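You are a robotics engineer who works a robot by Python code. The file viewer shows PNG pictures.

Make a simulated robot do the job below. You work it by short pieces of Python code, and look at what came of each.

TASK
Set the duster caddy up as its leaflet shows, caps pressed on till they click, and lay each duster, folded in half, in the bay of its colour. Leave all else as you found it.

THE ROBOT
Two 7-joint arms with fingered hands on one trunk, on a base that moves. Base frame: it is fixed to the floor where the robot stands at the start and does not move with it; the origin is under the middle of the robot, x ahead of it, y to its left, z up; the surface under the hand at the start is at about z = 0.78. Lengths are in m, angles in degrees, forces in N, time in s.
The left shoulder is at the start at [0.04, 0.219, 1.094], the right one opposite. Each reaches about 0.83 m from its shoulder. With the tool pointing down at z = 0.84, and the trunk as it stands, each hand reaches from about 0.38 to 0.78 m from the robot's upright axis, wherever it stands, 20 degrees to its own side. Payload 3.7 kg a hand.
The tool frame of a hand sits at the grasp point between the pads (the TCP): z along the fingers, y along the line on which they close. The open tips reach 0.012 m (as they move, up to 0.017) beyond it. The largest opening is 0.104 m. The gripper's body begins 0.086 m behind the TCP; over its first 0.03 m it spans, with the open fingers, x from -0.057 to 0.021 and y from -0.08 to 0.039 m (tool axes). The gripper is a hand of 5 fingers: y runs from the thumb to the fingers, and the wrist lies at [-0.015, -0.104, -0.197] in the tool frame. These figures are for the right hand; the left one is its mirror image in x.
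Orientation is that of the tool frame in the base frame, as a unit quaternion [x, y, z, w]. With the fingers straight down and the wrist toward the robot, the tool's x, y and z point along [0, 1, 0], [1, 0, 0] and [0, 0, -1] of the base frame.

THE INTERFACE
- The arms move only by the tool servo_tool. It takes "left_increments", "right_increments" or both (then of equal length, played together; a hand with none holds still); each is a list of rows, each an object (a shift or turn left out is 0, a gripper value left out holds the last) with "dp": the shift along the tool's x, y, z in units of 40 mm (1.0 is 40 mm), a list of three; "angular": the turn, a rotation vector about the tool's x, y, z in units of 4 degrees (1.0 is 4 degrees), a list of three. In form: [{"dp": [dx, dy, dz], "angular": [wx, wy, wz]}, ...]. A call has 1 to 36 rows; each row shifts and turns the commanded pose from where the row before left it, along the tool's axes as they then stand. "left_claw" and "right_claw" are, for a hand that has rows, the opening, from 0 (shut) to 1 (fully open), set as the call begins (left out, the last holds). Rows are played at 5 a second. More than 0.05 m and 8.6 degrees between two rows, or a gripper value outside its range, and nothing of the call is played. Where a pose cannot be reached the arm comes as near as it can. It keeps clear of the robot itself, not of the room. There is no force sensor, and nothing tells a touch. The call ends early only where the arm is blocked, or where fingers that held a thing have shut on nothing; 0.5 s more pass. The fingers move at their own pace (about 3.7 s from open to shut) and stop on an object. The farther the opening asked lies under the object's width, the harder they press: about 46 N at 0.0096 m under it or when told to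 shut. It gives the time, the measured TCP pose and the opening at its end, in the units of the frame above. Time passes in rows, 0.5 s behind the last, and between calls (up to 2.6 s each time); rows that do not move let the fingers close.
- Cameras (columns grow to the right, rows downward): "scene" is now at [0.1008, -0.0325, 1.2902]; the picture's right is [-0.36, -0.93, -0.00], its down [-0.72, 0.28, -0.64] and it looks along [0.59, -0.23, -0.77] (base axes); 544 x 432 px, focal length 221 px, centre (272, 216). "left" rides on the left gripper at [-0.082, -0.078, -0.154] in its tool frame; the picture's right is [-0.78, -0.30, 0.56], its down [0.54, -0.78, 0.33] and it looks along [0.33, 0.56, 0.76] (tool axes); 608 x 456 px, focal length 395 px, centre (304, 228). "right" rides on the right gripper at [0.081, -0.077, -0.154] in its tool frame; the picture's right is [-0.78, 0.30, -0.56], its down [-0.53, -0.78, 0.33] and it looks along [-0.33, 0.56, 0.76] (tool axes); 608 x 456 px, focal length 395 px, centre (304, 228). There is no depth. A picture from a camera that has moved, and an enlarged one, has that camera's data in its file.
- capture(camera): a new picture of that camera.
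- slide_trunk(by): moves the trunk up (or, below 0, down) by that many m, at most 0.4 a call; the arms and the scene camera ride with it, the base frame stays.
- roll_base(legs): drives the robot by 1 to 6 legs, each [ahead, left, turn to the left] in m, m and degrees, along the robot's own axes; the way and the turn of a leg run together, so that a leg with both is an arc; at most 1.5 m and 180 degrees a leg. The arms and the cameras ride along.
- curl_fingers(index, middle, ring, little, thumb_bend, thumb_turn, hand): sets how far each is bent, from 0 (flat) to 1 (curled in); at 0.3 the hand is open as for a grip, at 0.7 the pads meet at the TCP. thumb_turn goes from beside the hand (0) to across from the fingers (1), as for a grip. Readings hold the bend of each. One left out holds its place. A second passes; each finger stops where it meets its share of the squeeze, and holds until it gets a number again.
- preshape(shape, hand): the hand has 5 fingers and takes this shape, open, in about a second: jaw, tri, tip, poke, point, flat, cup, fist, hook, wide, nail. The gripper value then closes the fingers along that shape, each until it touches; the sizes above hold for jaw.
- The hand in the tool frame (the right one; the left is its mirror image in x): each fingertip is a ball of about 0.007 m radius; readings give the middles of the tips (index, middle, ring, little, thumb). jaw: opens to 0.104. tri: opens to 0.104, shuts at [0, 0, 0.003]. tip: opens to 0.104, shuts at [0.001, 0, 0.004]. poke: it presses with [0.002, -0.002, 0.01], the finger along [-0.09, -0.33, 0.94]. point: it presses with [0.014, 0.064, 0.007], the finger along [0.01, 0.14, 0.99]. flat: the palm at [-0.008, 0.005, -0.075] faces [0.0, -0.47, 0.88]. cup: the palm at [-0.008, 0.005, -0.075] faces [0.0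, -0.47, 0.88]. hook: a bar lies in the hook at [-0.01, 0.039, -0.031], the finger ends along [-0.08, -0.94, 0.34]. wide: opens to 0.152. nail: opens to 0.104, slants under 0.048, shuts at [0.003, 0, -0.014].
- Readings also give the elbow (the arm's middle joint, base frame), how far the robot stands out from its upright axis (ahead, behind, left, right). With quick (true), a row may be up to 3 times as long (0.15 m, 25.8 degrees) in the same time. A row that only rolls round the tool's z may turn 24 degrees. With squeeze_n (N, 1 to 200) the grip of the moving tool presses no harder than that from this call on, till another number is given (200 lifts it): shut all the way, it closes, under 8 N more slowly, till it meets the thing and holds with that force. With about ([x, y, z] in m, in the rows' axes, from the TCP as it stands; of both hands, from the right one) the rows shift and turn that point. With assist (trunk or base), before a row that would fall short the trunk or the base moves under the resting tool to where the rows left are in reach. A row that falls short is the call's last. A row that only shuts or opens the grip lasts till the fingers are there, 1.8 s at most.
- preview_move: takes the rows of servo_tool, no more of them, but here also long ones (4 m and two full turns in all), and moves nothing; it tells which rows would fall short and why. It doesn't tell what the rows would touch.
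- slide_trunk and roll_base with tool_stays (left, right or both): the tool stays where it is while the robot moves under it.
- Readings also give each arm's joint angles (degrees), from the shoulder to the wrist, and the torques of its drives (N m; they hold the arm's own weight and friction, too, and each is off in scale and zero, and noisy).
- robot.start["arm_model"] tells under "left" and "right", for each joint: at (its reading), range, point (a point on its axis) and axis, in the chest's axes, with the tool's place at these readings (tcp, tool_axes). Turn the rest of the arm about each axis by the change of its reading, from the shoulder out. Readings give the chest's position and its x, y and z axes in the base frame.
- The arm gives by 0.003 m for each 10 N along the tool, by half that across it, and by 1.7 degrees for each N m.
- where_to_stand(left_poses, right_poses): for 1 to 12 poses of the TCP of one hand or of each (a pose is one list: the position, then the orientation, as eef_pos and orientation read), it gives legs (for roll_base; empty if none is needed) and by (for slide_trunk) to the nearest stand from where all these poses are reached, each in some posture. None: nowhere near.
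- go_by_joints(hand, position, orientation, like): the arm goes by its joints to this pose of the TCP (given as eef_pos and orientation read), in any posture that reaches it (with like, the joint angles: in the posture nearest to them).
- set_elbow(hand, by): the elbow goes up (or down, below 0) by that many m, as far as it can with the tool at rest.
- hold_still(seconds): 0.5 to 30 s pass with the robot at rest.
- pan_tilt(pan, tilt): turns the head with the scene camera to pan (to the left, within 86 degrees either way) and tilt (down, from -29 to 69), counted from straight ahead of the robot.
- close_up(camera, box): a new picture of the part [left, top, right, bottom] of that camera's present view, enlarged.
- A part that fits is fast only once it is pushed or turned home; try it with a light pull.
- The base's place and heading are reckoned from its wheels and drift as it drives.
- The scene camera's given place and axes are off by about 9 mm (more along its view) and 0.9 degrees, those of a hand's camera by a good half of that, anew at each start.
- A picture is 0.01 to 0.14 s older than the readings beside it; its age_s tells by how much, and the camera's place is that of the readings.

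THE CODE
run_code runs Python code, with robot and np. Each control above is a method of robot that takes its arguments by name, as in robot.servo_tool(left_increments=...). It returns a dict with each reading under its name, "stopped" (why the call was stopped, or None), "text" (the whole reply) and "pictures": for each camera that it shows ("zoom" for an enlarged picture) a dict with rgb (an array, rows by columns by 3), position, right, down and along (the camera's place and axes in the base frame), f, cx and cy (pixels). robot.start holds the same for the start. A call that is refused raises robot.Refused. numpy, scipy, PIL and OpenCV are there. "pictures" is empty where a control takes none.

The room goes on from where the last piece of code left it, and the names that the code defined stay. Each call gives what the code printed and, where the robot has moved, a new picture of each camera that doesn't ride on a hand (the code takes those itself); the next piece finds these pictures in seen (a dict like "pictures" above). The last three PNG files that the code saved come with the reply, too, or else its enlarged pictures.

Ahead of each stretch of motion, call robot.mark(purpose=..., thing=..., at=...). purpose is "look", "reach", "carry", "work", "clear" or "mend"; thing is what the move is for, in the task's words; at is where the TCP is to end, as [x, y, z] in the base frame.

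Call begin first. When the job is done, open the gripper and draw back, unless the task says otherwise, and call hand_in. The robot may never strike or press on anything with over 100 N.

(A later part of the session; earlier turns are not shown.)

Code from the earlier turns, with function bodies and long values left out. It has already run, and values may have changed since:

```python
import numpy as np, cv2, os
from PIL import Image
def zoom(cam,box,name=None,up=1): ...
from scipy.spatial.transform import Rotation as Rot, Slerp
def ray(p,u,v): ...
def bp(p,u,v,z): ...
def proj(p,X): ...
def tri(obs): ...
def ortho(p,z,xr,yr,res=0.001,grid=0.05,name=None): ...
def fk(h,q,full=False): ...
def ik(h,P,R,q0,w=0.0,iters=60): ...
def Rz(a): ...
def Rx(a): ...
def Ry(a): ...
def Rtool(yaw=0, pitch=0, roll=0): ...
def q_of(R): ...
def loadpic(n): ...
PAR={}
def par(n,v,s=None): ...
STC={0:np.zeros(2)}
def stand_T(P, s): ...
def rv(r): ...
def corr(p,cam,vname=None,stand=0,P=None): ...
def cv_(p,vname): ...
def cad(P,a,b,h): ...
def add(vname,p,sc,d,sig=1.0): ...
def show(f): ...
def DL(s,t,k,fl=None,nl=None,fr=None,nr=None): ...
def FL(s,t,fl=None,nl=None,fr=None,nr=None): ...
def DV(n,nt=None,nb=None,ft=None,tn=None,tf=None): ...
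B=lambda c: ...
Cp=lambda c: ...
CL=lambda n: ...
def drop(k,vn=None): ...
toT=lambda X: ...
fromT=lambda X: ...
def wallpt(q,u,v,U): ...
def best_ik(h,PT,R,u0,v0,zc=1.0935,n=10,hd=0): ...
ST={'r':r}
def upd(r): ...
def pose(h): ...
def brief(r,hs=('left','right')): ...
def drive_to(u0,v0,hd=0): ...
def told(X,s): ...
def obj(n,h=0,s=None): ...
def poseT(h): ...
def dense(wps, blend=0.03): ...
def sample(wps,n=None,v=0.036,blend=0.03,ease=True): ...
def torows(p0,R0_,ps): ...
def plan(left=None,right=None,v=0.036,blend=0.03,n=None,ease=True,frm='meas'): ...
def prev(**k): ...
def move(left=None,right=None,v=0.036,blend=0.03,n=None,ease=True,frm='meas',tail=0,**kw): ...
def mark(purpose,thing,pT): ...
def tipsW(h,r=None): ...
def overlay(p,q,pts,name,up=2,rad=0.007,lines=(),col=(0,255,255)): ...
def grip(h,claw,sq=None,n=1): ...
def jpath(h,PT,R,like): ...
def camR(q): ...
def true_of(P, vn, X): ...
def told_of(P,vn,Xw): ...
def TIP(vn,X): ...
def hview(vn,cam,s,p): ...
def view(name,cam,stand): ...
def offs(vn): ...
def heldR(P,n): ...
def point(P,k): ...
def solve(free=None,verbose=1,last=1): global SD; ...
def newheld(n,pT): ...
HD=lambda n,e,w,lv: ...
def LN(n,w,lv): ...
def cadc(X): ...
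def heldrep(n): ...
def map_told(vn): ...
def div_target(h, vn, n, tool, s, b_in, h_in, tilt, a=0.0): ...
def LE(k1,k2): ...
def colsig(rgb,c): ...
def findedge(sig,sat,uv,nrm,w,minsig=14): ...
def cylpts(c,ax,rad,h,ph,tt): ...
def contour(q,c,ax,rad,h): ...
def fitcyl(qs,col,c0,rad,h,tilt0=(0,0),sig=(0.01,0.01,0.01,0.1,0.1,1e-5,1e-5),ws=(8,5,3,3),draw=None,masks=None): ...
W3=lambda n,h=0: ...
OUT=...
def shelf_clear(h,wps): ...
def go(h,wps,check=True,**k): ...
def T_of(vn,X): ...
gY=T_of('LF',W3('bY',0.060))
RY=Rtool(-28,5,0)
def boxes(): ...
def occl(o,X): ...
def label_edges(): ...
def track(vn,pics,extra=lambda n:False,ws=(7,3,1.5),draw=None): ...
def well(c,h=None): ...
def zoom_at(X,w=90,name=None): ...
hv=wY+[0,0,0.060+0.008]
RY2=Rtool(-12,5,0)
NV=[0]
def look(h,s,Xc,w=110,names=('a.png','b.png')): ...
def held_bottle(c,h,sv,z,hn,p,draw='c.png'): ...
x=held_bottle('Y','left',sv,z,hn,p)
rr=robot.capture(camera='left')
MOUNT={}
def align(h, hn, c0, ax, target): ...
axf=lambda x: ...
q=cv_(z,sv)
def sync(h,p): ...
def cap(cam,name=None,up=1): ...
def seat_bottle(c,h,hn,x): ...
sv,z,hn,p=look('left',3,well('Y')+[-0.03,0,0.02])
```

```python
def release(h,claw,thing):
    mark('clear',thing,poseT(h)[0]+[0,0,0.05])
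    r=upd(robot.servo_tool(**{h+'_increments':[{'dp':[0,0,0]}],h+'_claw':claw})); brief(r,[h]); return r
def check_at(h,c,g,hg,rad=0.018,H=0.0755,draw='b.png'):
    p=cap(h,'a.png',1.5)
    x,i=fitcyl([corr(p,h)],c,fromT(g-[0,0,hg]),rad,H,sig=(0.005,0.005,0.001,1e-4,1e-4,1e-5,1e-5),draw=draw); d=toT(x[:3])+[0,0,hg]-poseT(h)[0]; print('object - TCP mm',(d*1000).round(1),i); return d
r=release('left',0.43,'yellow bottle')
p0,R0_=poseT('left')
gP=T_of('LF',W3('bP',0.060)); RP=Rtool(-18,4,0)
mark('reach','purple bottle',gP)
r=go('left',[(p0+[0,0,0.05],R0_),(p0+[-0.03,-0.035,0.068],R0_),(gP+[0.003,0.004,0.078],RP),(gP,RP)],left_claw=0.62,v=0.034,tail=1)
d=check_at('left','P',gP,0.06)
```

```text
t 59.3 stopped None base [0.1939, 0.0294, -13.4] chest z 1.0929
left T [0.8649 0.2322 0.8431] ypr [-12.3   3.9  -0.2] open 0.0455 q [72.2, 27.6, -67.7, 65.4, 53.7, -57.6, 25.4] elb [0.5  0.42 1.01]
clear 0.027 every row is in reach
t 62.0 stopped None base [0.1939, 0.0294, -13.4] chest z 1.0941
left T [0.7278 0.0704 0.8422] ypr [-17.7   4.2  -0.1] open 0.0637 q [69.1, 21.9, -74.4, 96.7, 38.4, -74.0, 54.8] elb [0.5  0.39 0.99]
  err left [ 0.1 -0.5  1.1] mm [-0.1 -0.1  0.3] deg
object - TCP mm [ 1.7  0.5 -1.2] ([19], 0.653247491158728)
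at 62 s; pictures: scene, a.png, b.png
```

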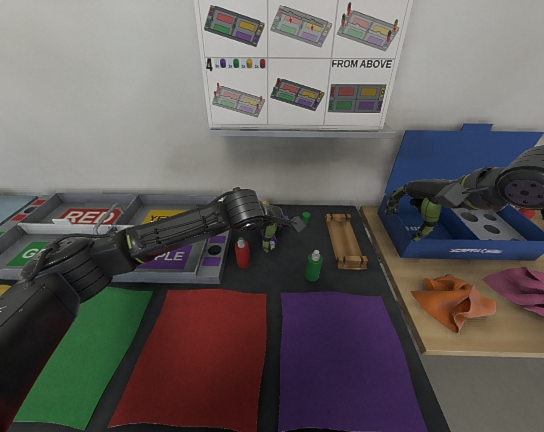

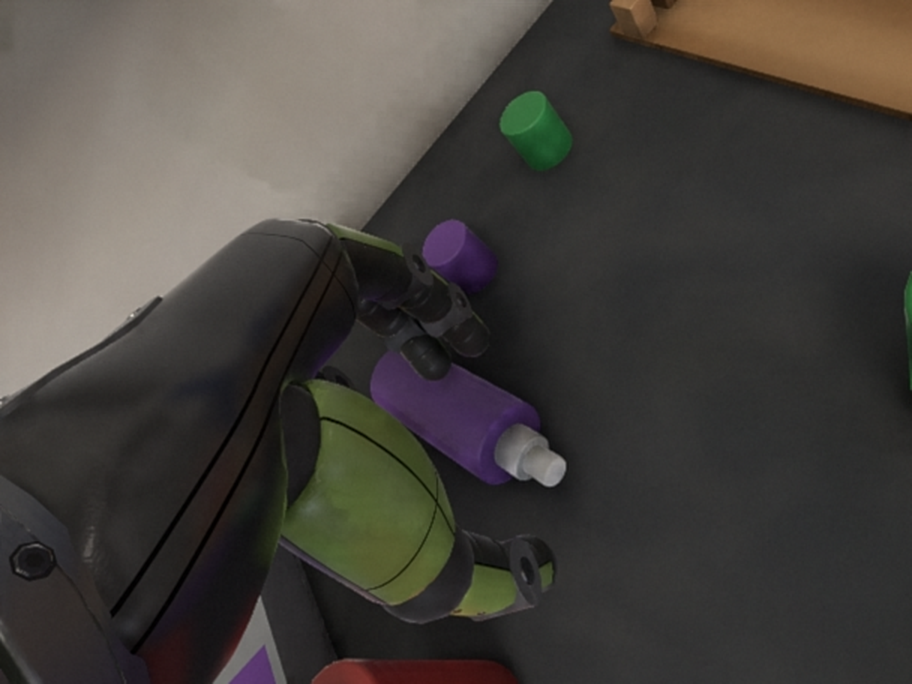

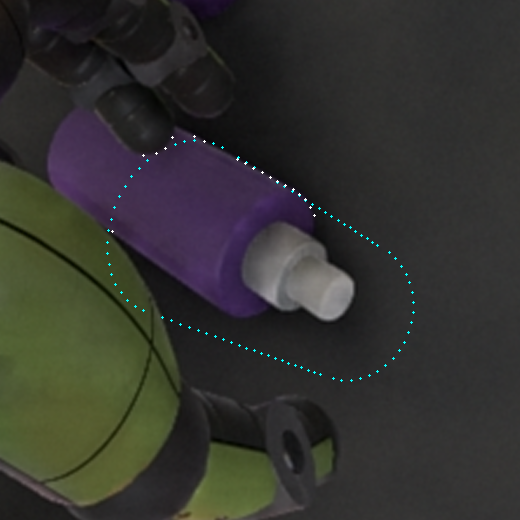

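```python
sv,z,hn,p=look('left',3,W3('bP',0.02),w=130)
p2=cap('right','c.png',1.5)
q=corr(p,'left')
print('nozzle end',toT(bp(q,553/1.5,471/1.5,0.799)),'shoulder',toT(bp(q,510/1.5,446/1.5,0.799)),'base',toT(bp(q,398/1.5,382/1.5,0.799)))
print(ST['r']['left_fingertips'],ST['r']['left_bend'])
```

```text
nozzle end [0.72439022 0.06776274 0.799     ] shoulder [0.74585459 0.07455713 0.799     ] base [0.81843874 0.09802919 0.799     ]
[[-0.009, 0.0379, 0.0042], [0.0081, 0.0391, 0.0037], [0.0255, -0.0069, -0.0564], [0.0356, -0.0082, -0.0624], [-0.0001, -0.0405, 0.0028]] [0.45, 0.45, 0.95, 0.96, 0.46, 0.99]
at 62 s; pictures: a.png, b.png, c.png
```

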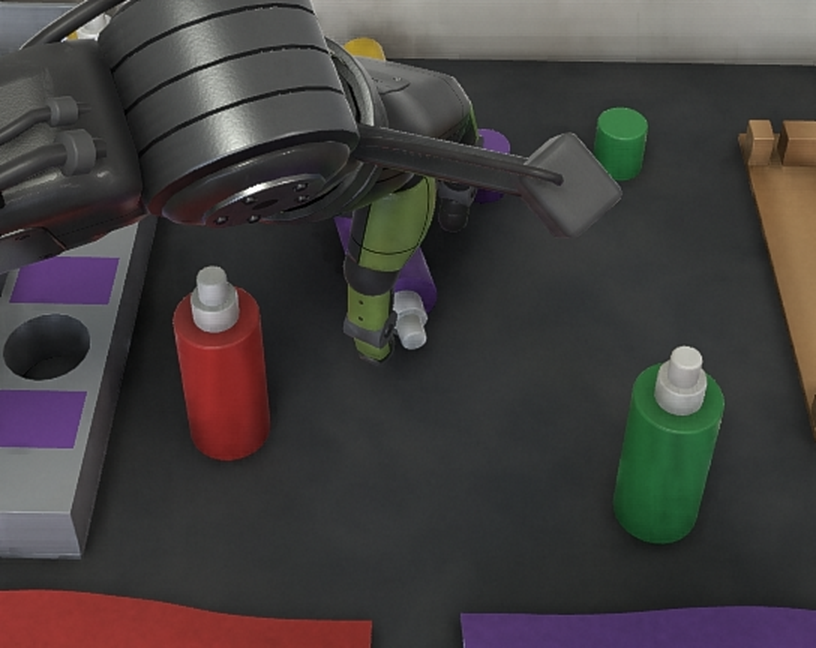

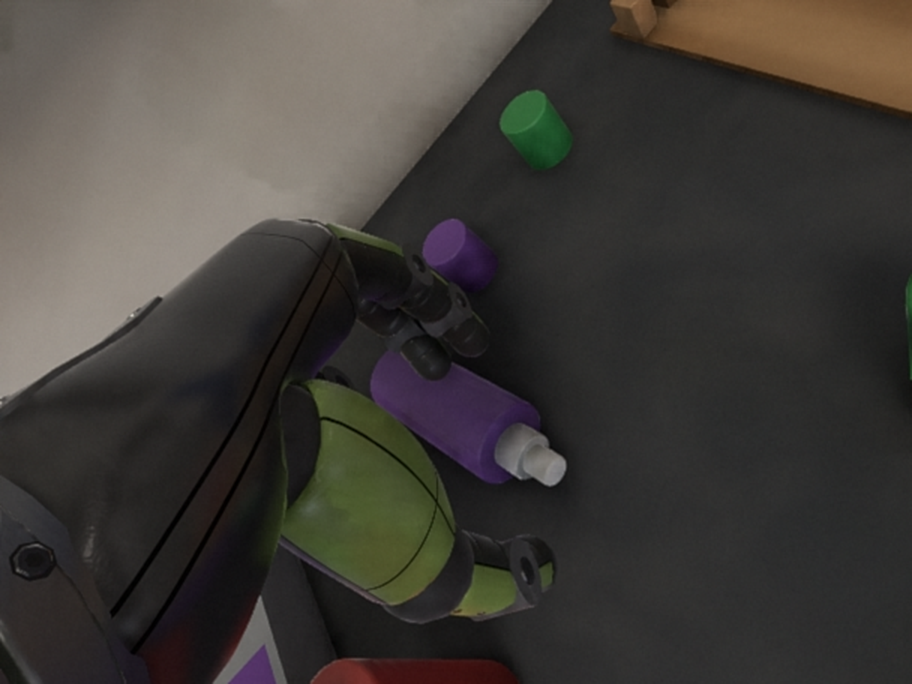

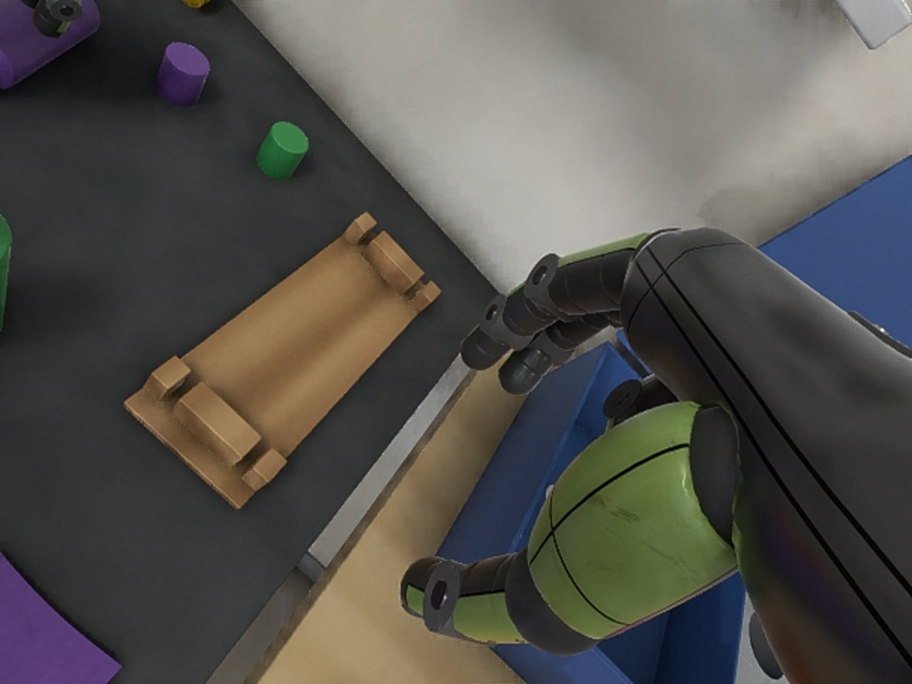

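```python
def go2(left,right,**k):
    left=[(np.array(p,float),R) for p,R in left]; right=[(np.array(p,float),R) for p,R in right]
    c=min(shelf_clear('left',left),shelf_clear('right',right))
    a,W=plan(left,right,**{x:k[x] for x in('v','blend','n','ease','frm') if x in k}); t=robot.preview_move(**a)['text']
    print('clear',c,t.split('\n')[0]); assert c>0.012 and 'fall short' not in t
    return move(left,right,**k)
gR=T_of('LF',W3('bR',0.060)); gG=T_of('RF',W3('bG',0.060)); RRb=Rtool(-25,4,0); RGb=Rtool(28,4,0)
p0,R0_=poseT('left')
mark('reach','red and green bottles',gR)
r=go2([(p0+[0,0,0.08],R0_),(gR+[0,0,0.075],RRb)],[(gG+[0,0,0.075],RGb)],v=0.028,tail=1)
sv,z,hn,p=look('left',3,W3('bP',0.02),w=150)
pr_=cap('right','c.png',1.5)
xl,i=fitcyl([corr(p,'left')],'R',fromT(gR-[0,0,0.06]),0.018,0.0755,sig=(0.005,0.005,0.001,1e-4,1e-4,1e-5,1e-5)); print(toT(xl[:3])-gR,i)
xr,i=fitcyl([corr(pr_,'right')],'G',fromT(gG-[0,0,0.06]),0.018,0.0755,sig=(0.005,0.005,0.001,1e-4,1e-4,1e-5,1e-5)); print(toT(xr[:3])-gG,i)
```

```text
clear 0.089 every row is in reach
t 65.0 stopped None base [0.1939, 0.0294, -13.4] chest z 1.0945
left T [0.686 0.151 0.916] ypr [-25.5   3.7  -0.2] open 0.0637 q [72.6, 38.6, -66.0, 112.4, 54.3, -76.6, 43.3] elb [0.47 0.47 1.02]
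right T [ 0.6432 -0.0464  0.9172] ypr [27.8  3.7 -0.3] open 0.0637 q [60.4, 43.8, -51.5, 123.3, 53.9, -83.7, 37.9] elb [ 0.44 -0.36  0.99]
  err left [ 0.6  1.1 -0.2] mm [-0.1  0.4 -0.5] deg
  err right [-0.5  0.2 -1.3] mm [-0.4  0.1 -0.2] deg
[-0.00124046 -0.00055124 -0.05920398] ([82], 0.10835218430193377)
[-0.00020422 -0.00313689 -0.06155417] ([81], 0.12933268559768263)
at 65 s; pictures: scene, a.png, b.png, c.png
```

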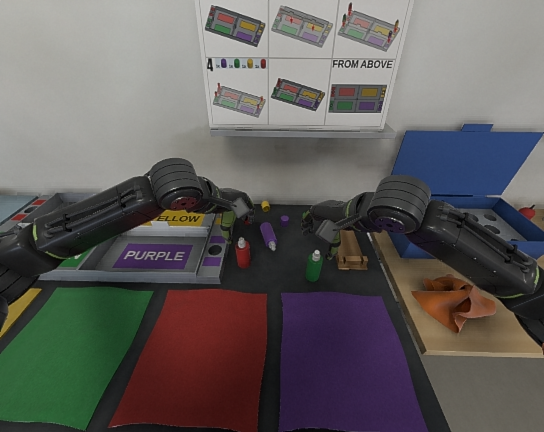

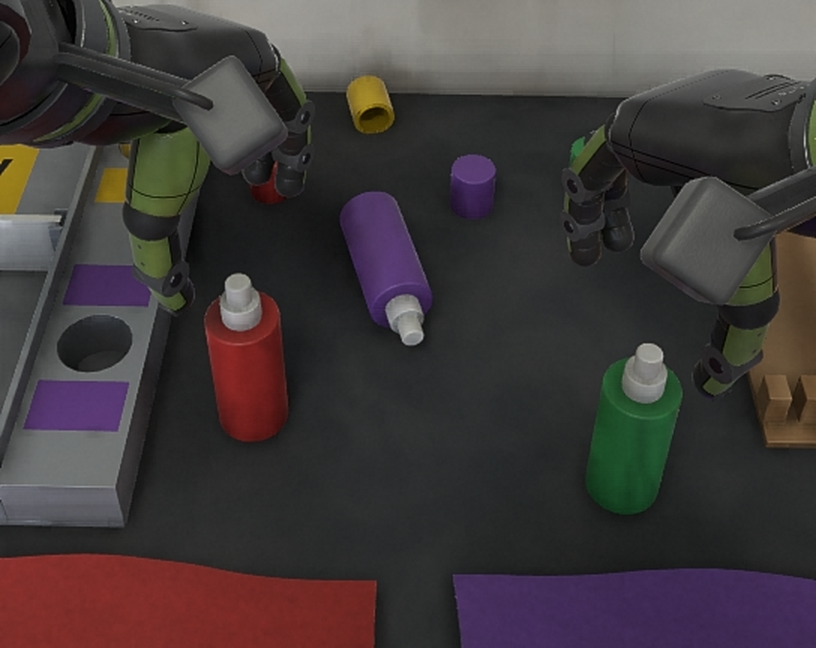

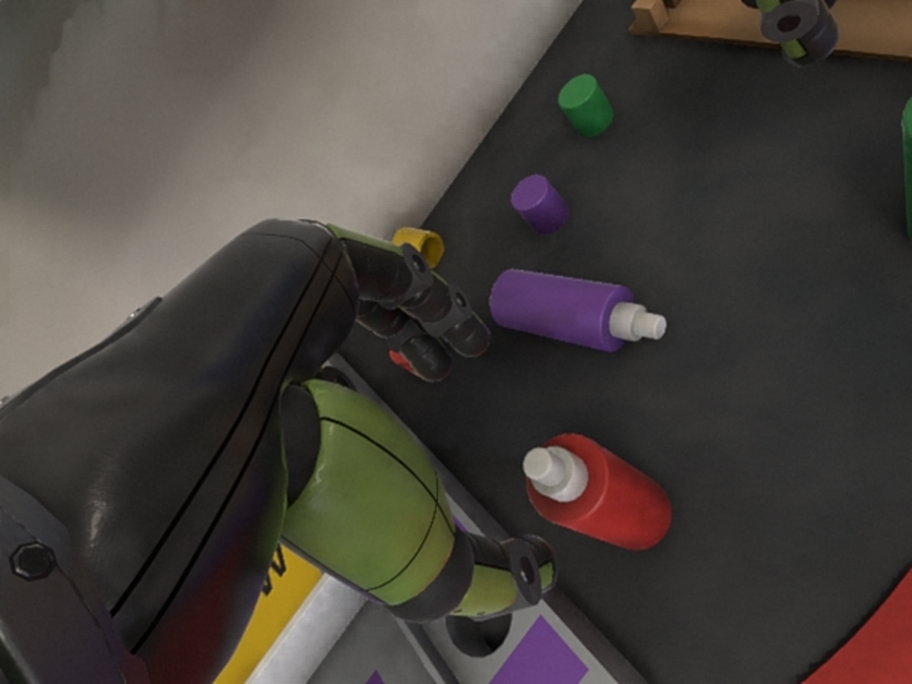

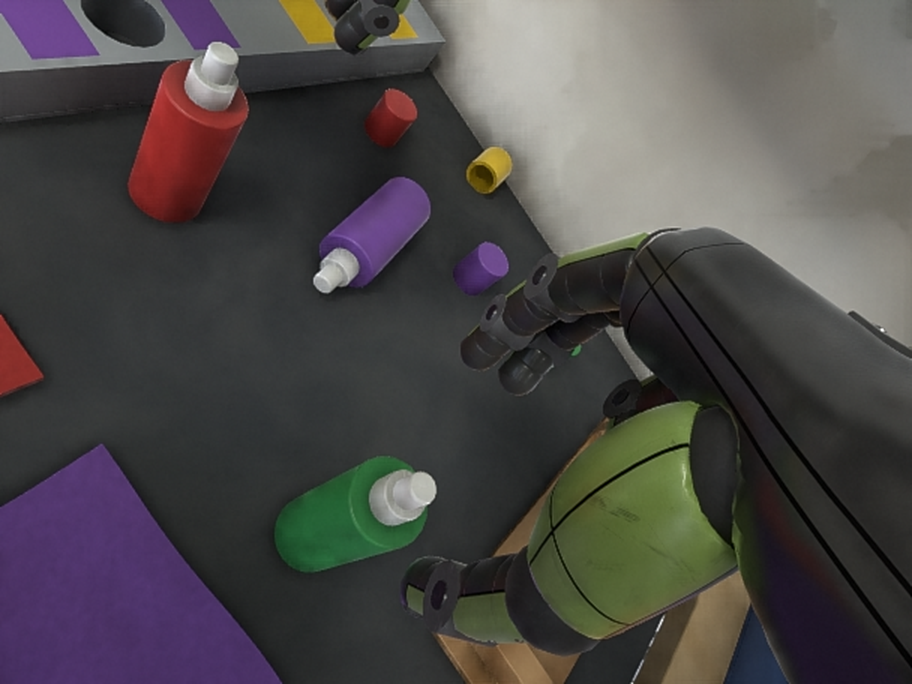

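```python
gR=toT(xl[:3])+[0,0,0.06]; gG=toT(xr[:3])+[0,0,0.06]
r=go2([(gR,RRb)],[(gG,RGb)],v=0.02,tail=1)
d=check_at('left','R',gR,0.06,draw='b.png'); d=check_at('right','G',gG,0.06,draw='c.png')
```

```text
clear 0.115 every row is in reach
t 66.6 stopped None base [0.1939, 0.0294, -13.4] chest z 1.0934
left T [0.6849 0.1496 0.8417] ypr [-25.1   4.   -0.1] open 0.0637 q [65.2, 39.2, -71.2, 111.7, 44.6, -69.1, 45.8] elb [0.46 0.47 0.99]
right T [ 0.6438 -0.0497  0.8417] ypr [28.3  4.2 -0.1] open 0.0637 q [50.2, 45.9, -55.0, 122.1, 44.6, -73.3, 36.5] elb [ 0.41 -0.37  0.95]
  err left [ 0.7  0.3 -0.3] mm [-0.1  0.1 -0.1] deg
  err right [ 0.3  0.  -0.3] mm [-0.  -0.2  0.3] deg
object - TCP mm [-0.5  0.1  0.3] ([72], 0.11505536089748383)
object - TCP mm [ 0.2 -1.1 -0.1] ([79], 0.24295149367646404)
at 67 s; pictures: scene, b.png, a.png, c.png
```

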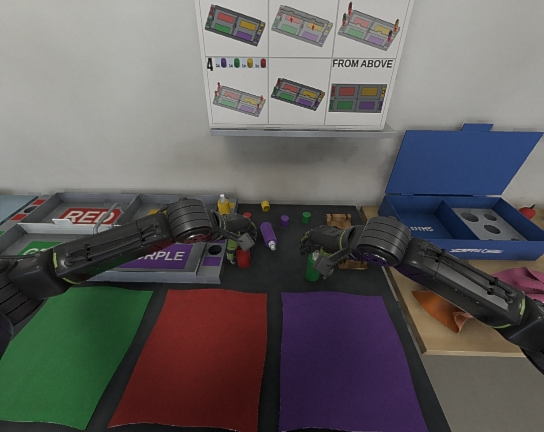

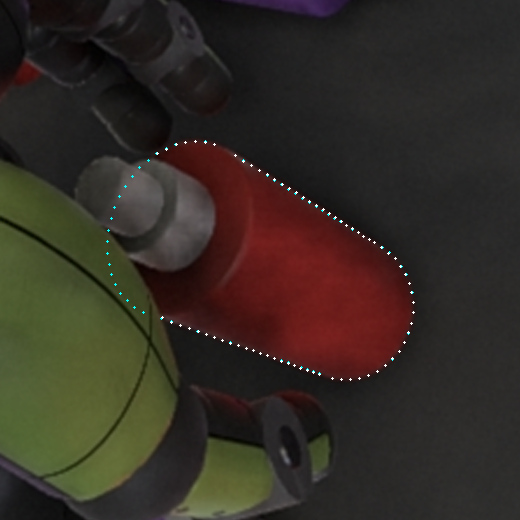

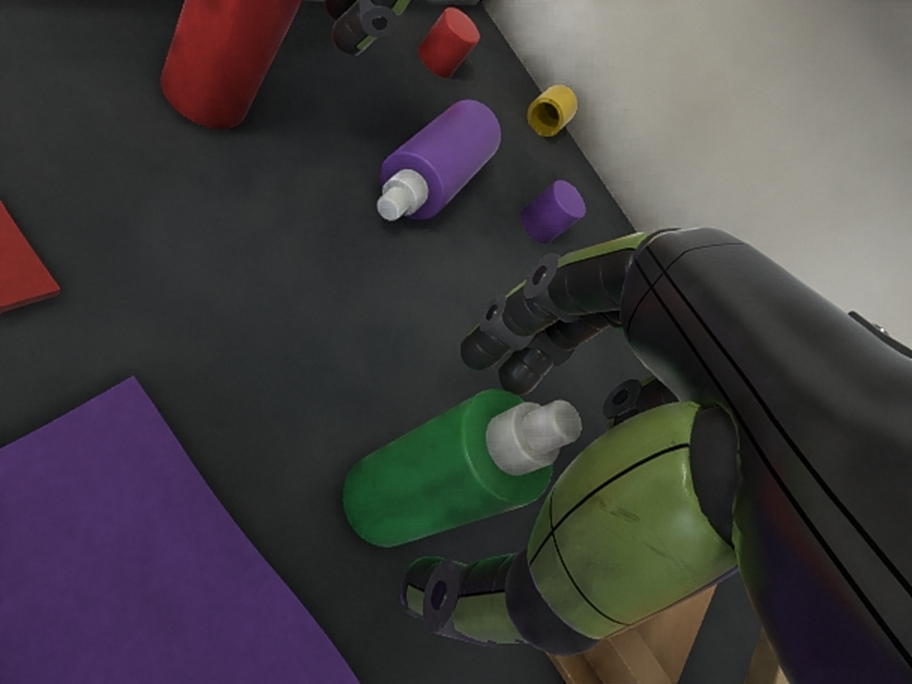

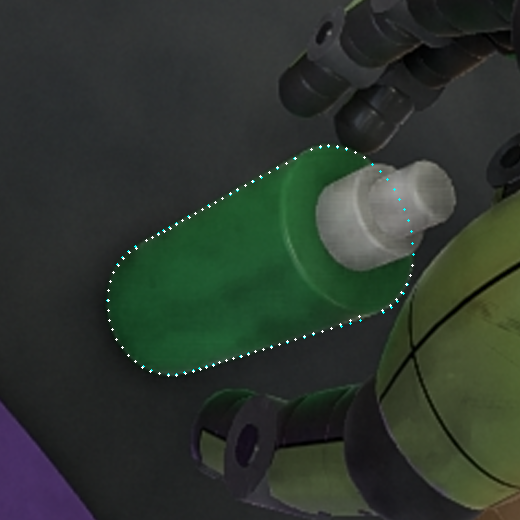

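```python
def grip2(cl,sq=None):
    kw=dict(left_increments=[{'dp':[0,0,0]}],right_increments=[{'dp':[0,0,0]}],left_claw=cl,right_claw=cl)
    if sq: kw['squeeze_n']=sq
    r=upd(robot.servo_tool(**kw)); brief(r); return r
r=grip2(0.0,12)
mark('carry','red and green bottles',[0.78,0.89,0.95])
r=go2([(gR+[0,0,0.07],RRb),([0.77,0.24,0.952],Rtool(-5,4,0))],[(gG+[0,0,0.07],RGb),([0.68,-0.02,0.952],Rtool(30,4,0))],v=0.03)
assert r['left_opening']>0.015 and r['right_opening']>0.015
r=drive_to(0.18,0.735)
STC[4]=np.array(r['robot x, y, heading'][:2])
sv,z,hn,p=look('left',4,cad(PAR,0,0.2,0),w=200)
track(sv,[z],extra=lambda n:n.startswith('s4_'),ws=(14,7,3,1.5),draw='a.png'); show(lambda n:n.startswith('s4_'))
track(hn,[p],draw='b.png'); print(offs(hn))
```

```text
t 68.9 stopped None base [0.1939, 0.0294, -13.4] chest z 1.0934
left T [0.6849 0.1495 0.842 ] ypr [-25.1   4.   -0.1] open 0.0286 q [65.2, 39.2, -71.1, 111.7, 44.7, -69.1, 45.8] elb [0.46 0.47 0.99]
right T [ 0.6438 -0.0496  0.8417] ypr [28.3  4.2 -0.1] open 0.0256 q [50.2, 45.9, -55.0, 122.1, 44.6, -73.3, 36.5] elb [ 0.41 -0.37  0.95]
clear 0.045 every row is in reach
t 71.8 stopped None base [0.1939, 0.0294, -13.4] chest z 1.0929
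left T [0.7697 0.24   0.9523] ypr [-4.9  4.3  0.5] open 0.0274 q [78.7, 39.7, -65.0, 97.2, 52.3, -80.6, 46.6] elb [0.47 0.48 1.05]
right T [ 0.6801 -0.0197  0.9525] ypr [29.5  4.1  0.3] open 0.0263 q [67.4, 36.4, -51.6, 113.3, 57.0, -85.2, 33.9] elb [ 0.47 -0.32  1.  ]
  err left [-0.3  0.   0.3] mm [ 0.4 -0.3  0.1] deg
  err right [0.1 0.3 0.5] mm [ 0.3  0.1 -0.5] deg
t 76.0 stopped None base [0.3345, 0.6522, -13.2] chest z 1.093
left T [0.7618 0.8832 0.9522] ypr [-5.   4.2  0.2] open 0.0274 q [78.7, 39.7, -64.8, 97.1, 52.5, -80.4, 46.6] elb [0.46 1.12 1.05]
right T [0.6713 0.6243 0.9526] ypr [29.5  4.1  0.3] open 0.0263 q [67.4, 36.4, -51.6, 113.3, 57.0, -85.3, 33.9] elb [0.46 0.32 1.  ]
base T [0.172 0.712 0.   ]
S5n 115 rms 0.16 []
s4_x=0.0128(0.0008), s4_y=0.0087(0.0012), s4_a=0.0036(0.0017)
H5n 62 rms 0.33 []
[ 0.7 -3.5  0.2]
at 76 s; pictures: scene, a.png, b.png
```

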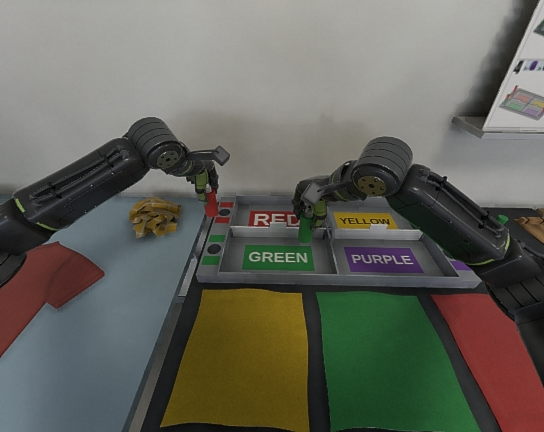

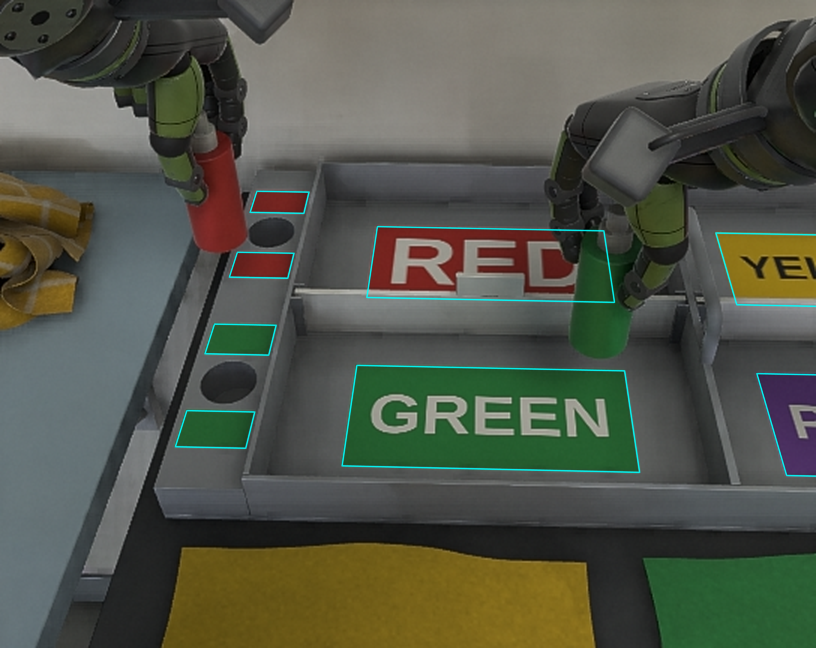

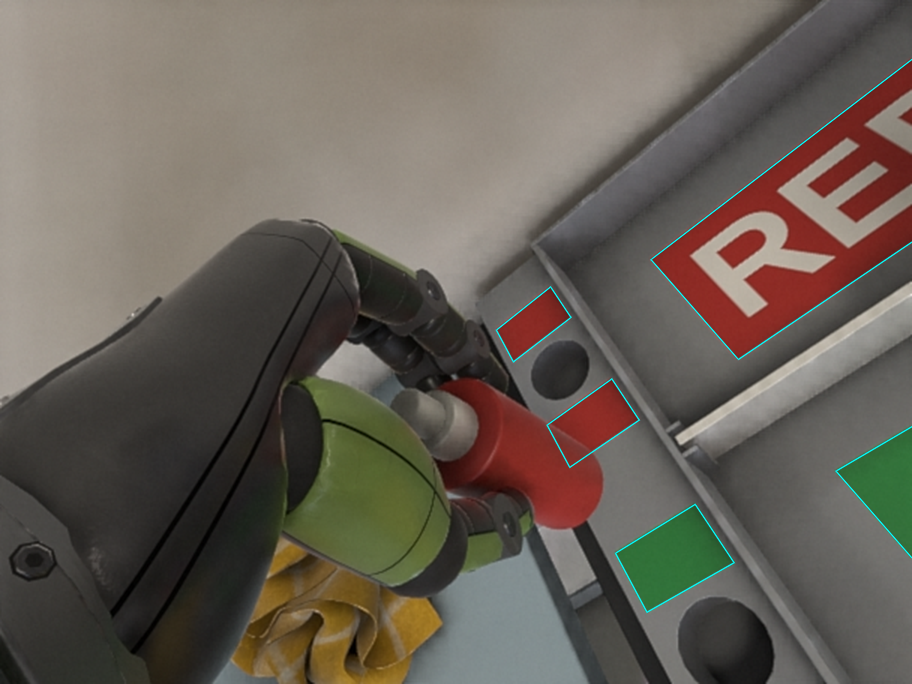

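```python
x=held_bottle('R','left',sv,z,hn,p)
w1=align('left',hn,x[:3],axf(x),well('R')+[0,0,0.009])
mark('carry','red bottle',w1[0]-[0,0,0.039])
r=go('left',[(w1[0]+[-0.012,0,0.025],w1[1]),w1],v=0.026,tail=1)
sv,z,hn,p=look('left',4,well('R')+[-0.03,0,0.02])
track(sv,[z]); track(hn,[p],draw='b.png'); print(offs(hn))
x=held_bottle('R','left',sv,z,hn,p)
```

```text
bottom vs well mm [-94.9   6.6  77.1] tilt deg [-1.3 -1. ] ([60, 44], 0.2410346247666023)
clear 0.039 every row is in reach
t 78.1 stopped None base [0.3345, 0.6523, -13.2] chest z 1.0928
left T [0.8586 0.8774 0.8853] ypr [-5.1  3.  -0.9] open 0.0274 q [76.0, 26.4, -66.0, 66.4, 50.8, -65.7, 33.3] elb [0.5  1.06 1.03]
  err left [0.5 0.1 1. ] mm [ 0.1  0.1 -0.2] deg
S6n 53 rms 0.63 [(('LN', ('DL', 1, 1, 1, -1, 1), ('DL', 1, 1, 1, 1, 1)
H6n 33 rms 0.76 [(('LN', ('DL', 1, 1, 1, -1, 1), ('DL', 1, 1, 1, 1, 1)
[ 1.2 -4.1 -0.8]
bottom vs well mm [-0.  -1.5 10.2] tilt deg [-0.1  0.2] ([53, 40], 0.13197531577782595)
at 78 s; pictures: scene, a.png, b.png, c.png
```

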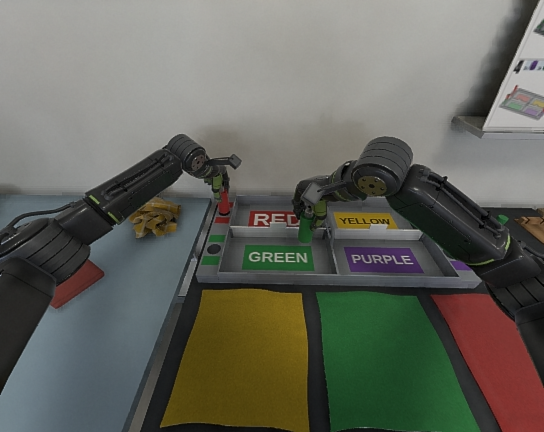

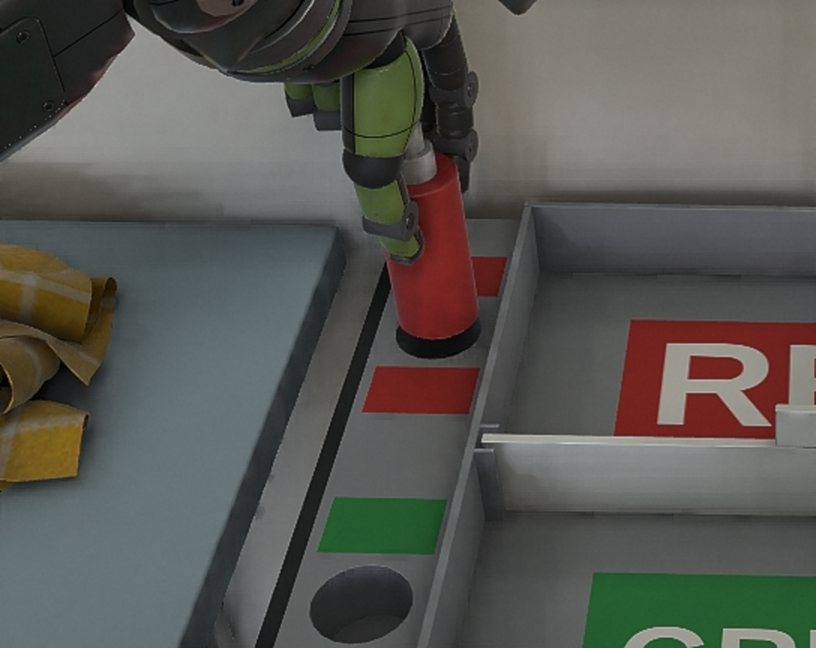

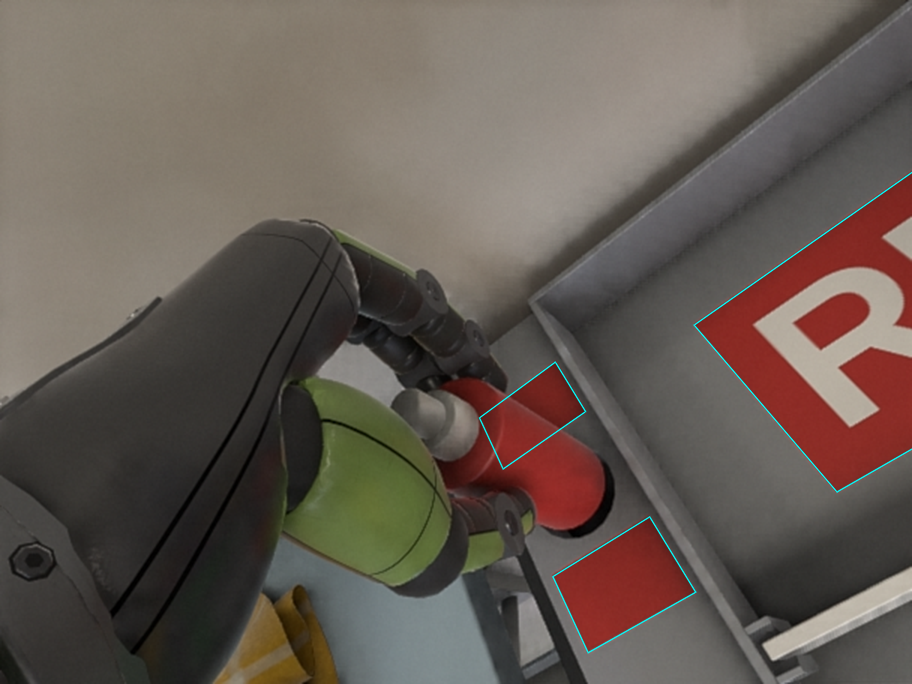

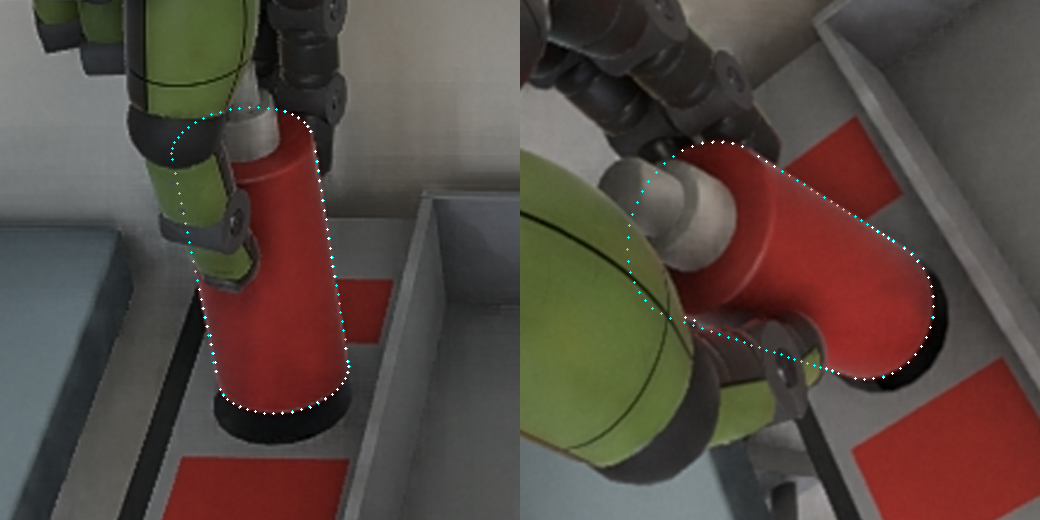

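```python
r=seat_bottle('R','left',hn,x)
sv,z,hn,p=look('left',4,well('R')+[-0.03,0,0.02])
```

```text
clear 0.039 every row is in reach
t 79.5 stopped None base [0.3345, 0.6523, -13.2] chest z 1.094
left T [0.8581 0.8788 0.8466] ypr [-5.1  3.2 -0.9] open 0.0274 q [72.9, 26.5, -68.1, 65.5, 49.5, -61.1, 34.4] elb [0.49 1.06 1.02]
  err left [-0.3  0.3  1.3] mm [-0.1 -0.2 -0.1] deg
at 79 s; pictures: scene, a.png, b.png
```

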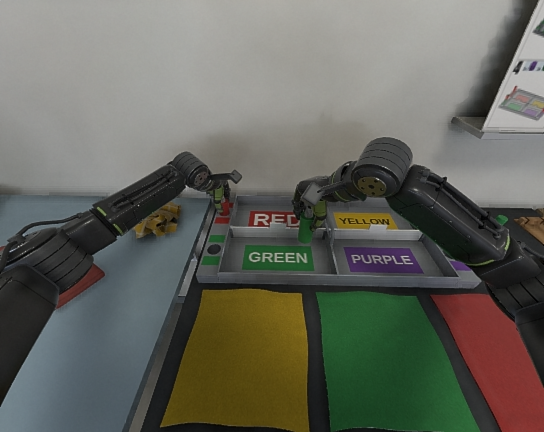

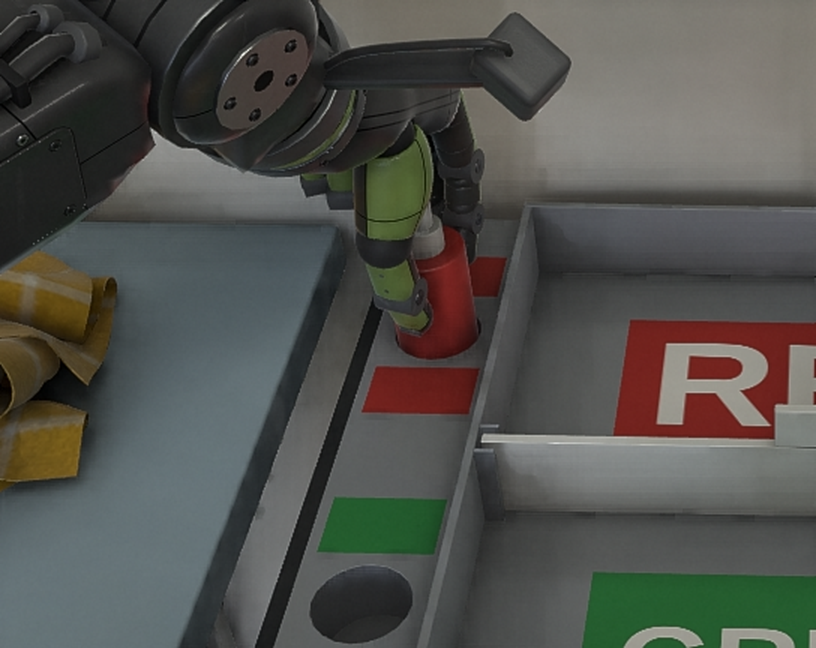

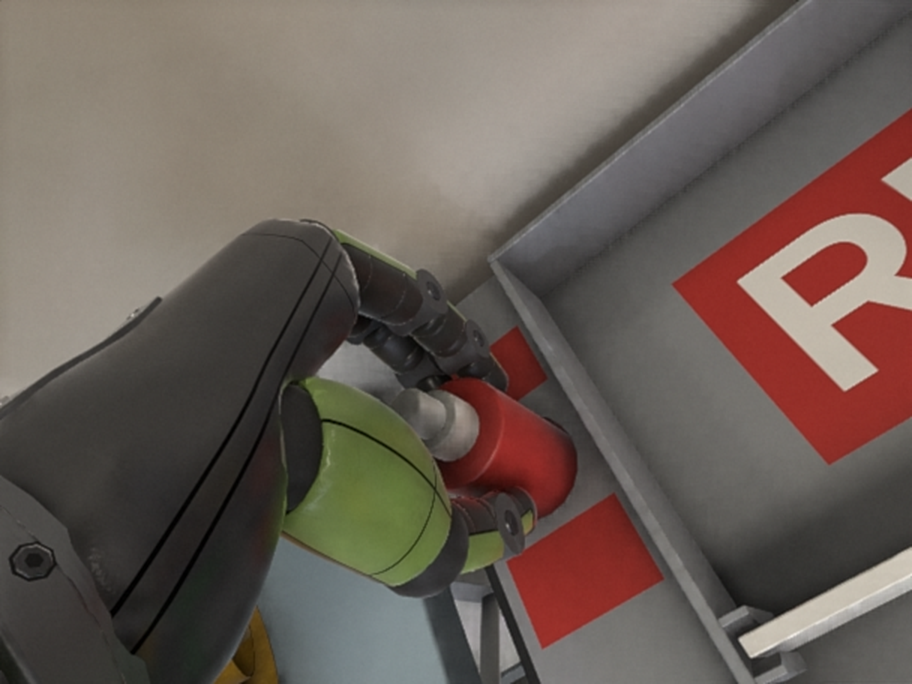

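```python
r=release('left',0.45,'red bottle')
p0,R0_=poseT('left')
r=go('left',[(p0+[0,0,0.085],R0_)],left_claw=0.6,v=0.03)
sv,z,hn,p=look('right',4,cad(PAR,-0.08,0.1,0.1),w=130)
track(sv,[z]); track(hn,[p],draw='b.png'); print(offs(hn))
x=held_bottle('G','right',sv,z,hn,p)
w1=align('right',hn,x[:3],axf(x),well('G')+[0,0,0.02]); w1=(w1[0],Rz(8)@w1[1])
mark('carry','green bottle',w1[0]-[0,0,0.05])
r=go2([([0.72,1.16,0.97],Rtool(0,5,0))],[(w1[0]+[0,-0.02,0.03],w1[1]),w1],v=0.032,tail=1)
sv,z,hn,p=look('right',4,well('G')+[0.0,0,0.02])
track(sv,[z]); track(hn,[p],draw='b.png'); print(offs(hn))
x=held_bottle('G','right',sv,z,hn,p)
```

```text
t 80.8 stopped None base [0.3345, 0.6523, -13.2] chest z 1.0939
left T [0.8583 0.8789 0.8447] ypr [-5.1  3.  -0.9] open 0.0475 q [72.8, 26.5, -68.1, 65.3, 49.4, -61.0, 34.4] elb [0.49 1.06 1.01]
clear 0.039 every row is in reach
t 82.1 stopped None base [0.3345, 0.6523, -13.2] chest z 1.0939
left T [0.8584 0.8789 0.9301] ypr [-5.1  3.  -0.9] open 0.0608 q [80.1, 26.2, -64.6, 66.1, 53.2, -70.0, 31.7] elb [0.5  1.06 1.05]
  err left [ 0.1 -0.1  0.4] mm [0. 0. 0.] deg
S8n 61 rms 0.25 []
H8n 68 rms 0.26 []
[1.  7.6 0.4]
bottom vs well mm [ -23.  -244.7   76. ] tilt deg [-0.1 -1.8] ([63, 43], 0.37125749446158074)
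clear 0.04 every row is in reach
t 85.6 stopped None base [0.3345, 0.6523, -13.2] chest z 1.0936
left T [0.719  1.1594 0.97  ] ypr [-0.2  4.8  0.2] open 0.0608 q [73.5, 72.2, -56.5, 90.6, 73.3, -67.4, 16.3] elb [0.32 1.23 1.07]
right T [0.697  0.8692 0.8962] ypr [37.4  3.2 -1.3] open 0.0272 q [74.2, -1.0, -70.1, 79.6, 44.8, -74.3, 37.2] elb [0.52 0.52 1.01]
  err left [-1.  -0.6  0. ] mm [ 0.2  0.2 -0.2] deg
  err right [-0.1 -1.3 -0.1] mm [-0.2 -0.2 -0.2] deg
S9n 52 rms 0.41 []
H9n 30 rms 0.94 [(('LN', ('DL', 1, -1, 1, 1, -1), ('DL', 1, -1, 1, -1,
[-3.3  9.7  1.3]
bottom vs well mm [-3.7  0.7 23. ] tilt deg [-1.2  0.8] ([51, 52], 0.18448902068893377)
at 86 s; pictures: scene, a.png, b.png, c.png
```

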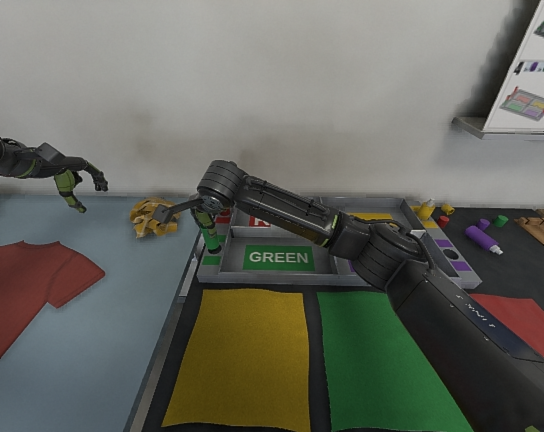

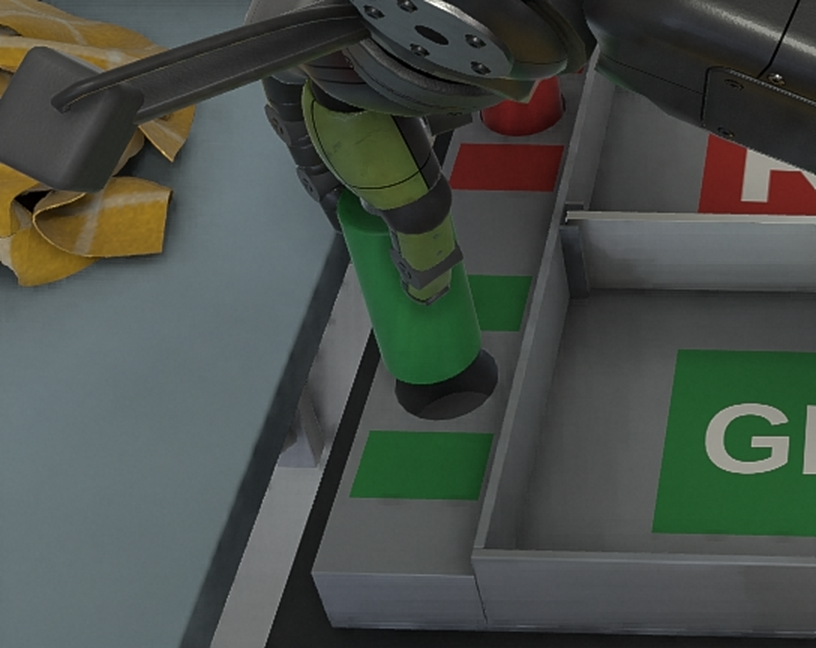

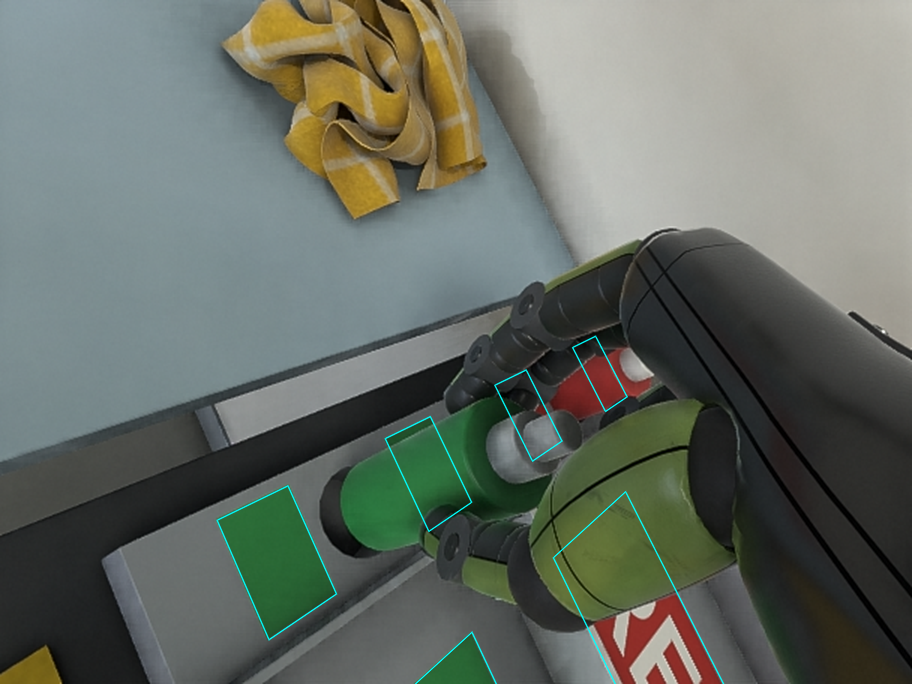

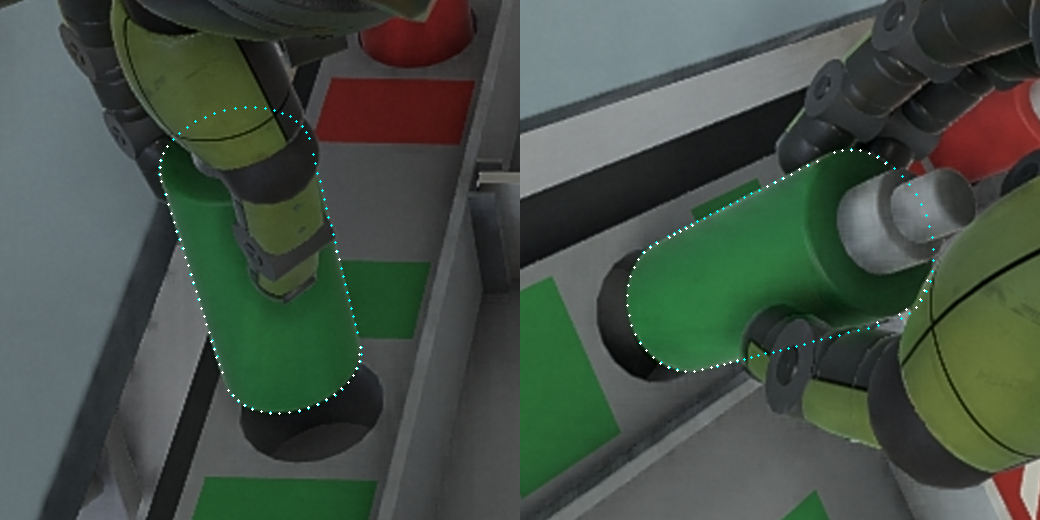

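```python
def seat_bottle(c,h,hn,x,n=7):
    w1=align(h,hn,x[:3],axf(x),well(c)+[0,0,0.009]); w2=align(h,hn,x[:3],axf(x),well(c)+[0,0,-0.030])
    mark('carry',{'Y':'yellow','P':'purple','R':'red','G':'green'}[c]+' bottle',w2[0])
    return go(h,[w1,w2],n=n,blend=0.002,tail=1)
r=seat_bottle('G','right',hn,x)
sv,z,hn,p=look('right',4,well('G')+[0,0,0.02])
```

```text
clear 0.176 every row is in reach
t 87.5 stopped None base [0.3345, 0.6523, -13.2] chest z 1.0931
right T [0.7008 0.8683 0.8443] ypr [37.4  3.  -0.1] open 0.0274 q [71.6, 0.2, -75.7, 77.1, 44.6, -66.7, 38.8] elb [0.51 0.51 1.  ]
  err right [-0.7 -0.   1.2] mm [-0.1 -0.3 -0. ] deg
at 88 s; pictures: scene, a.png, b.png
```

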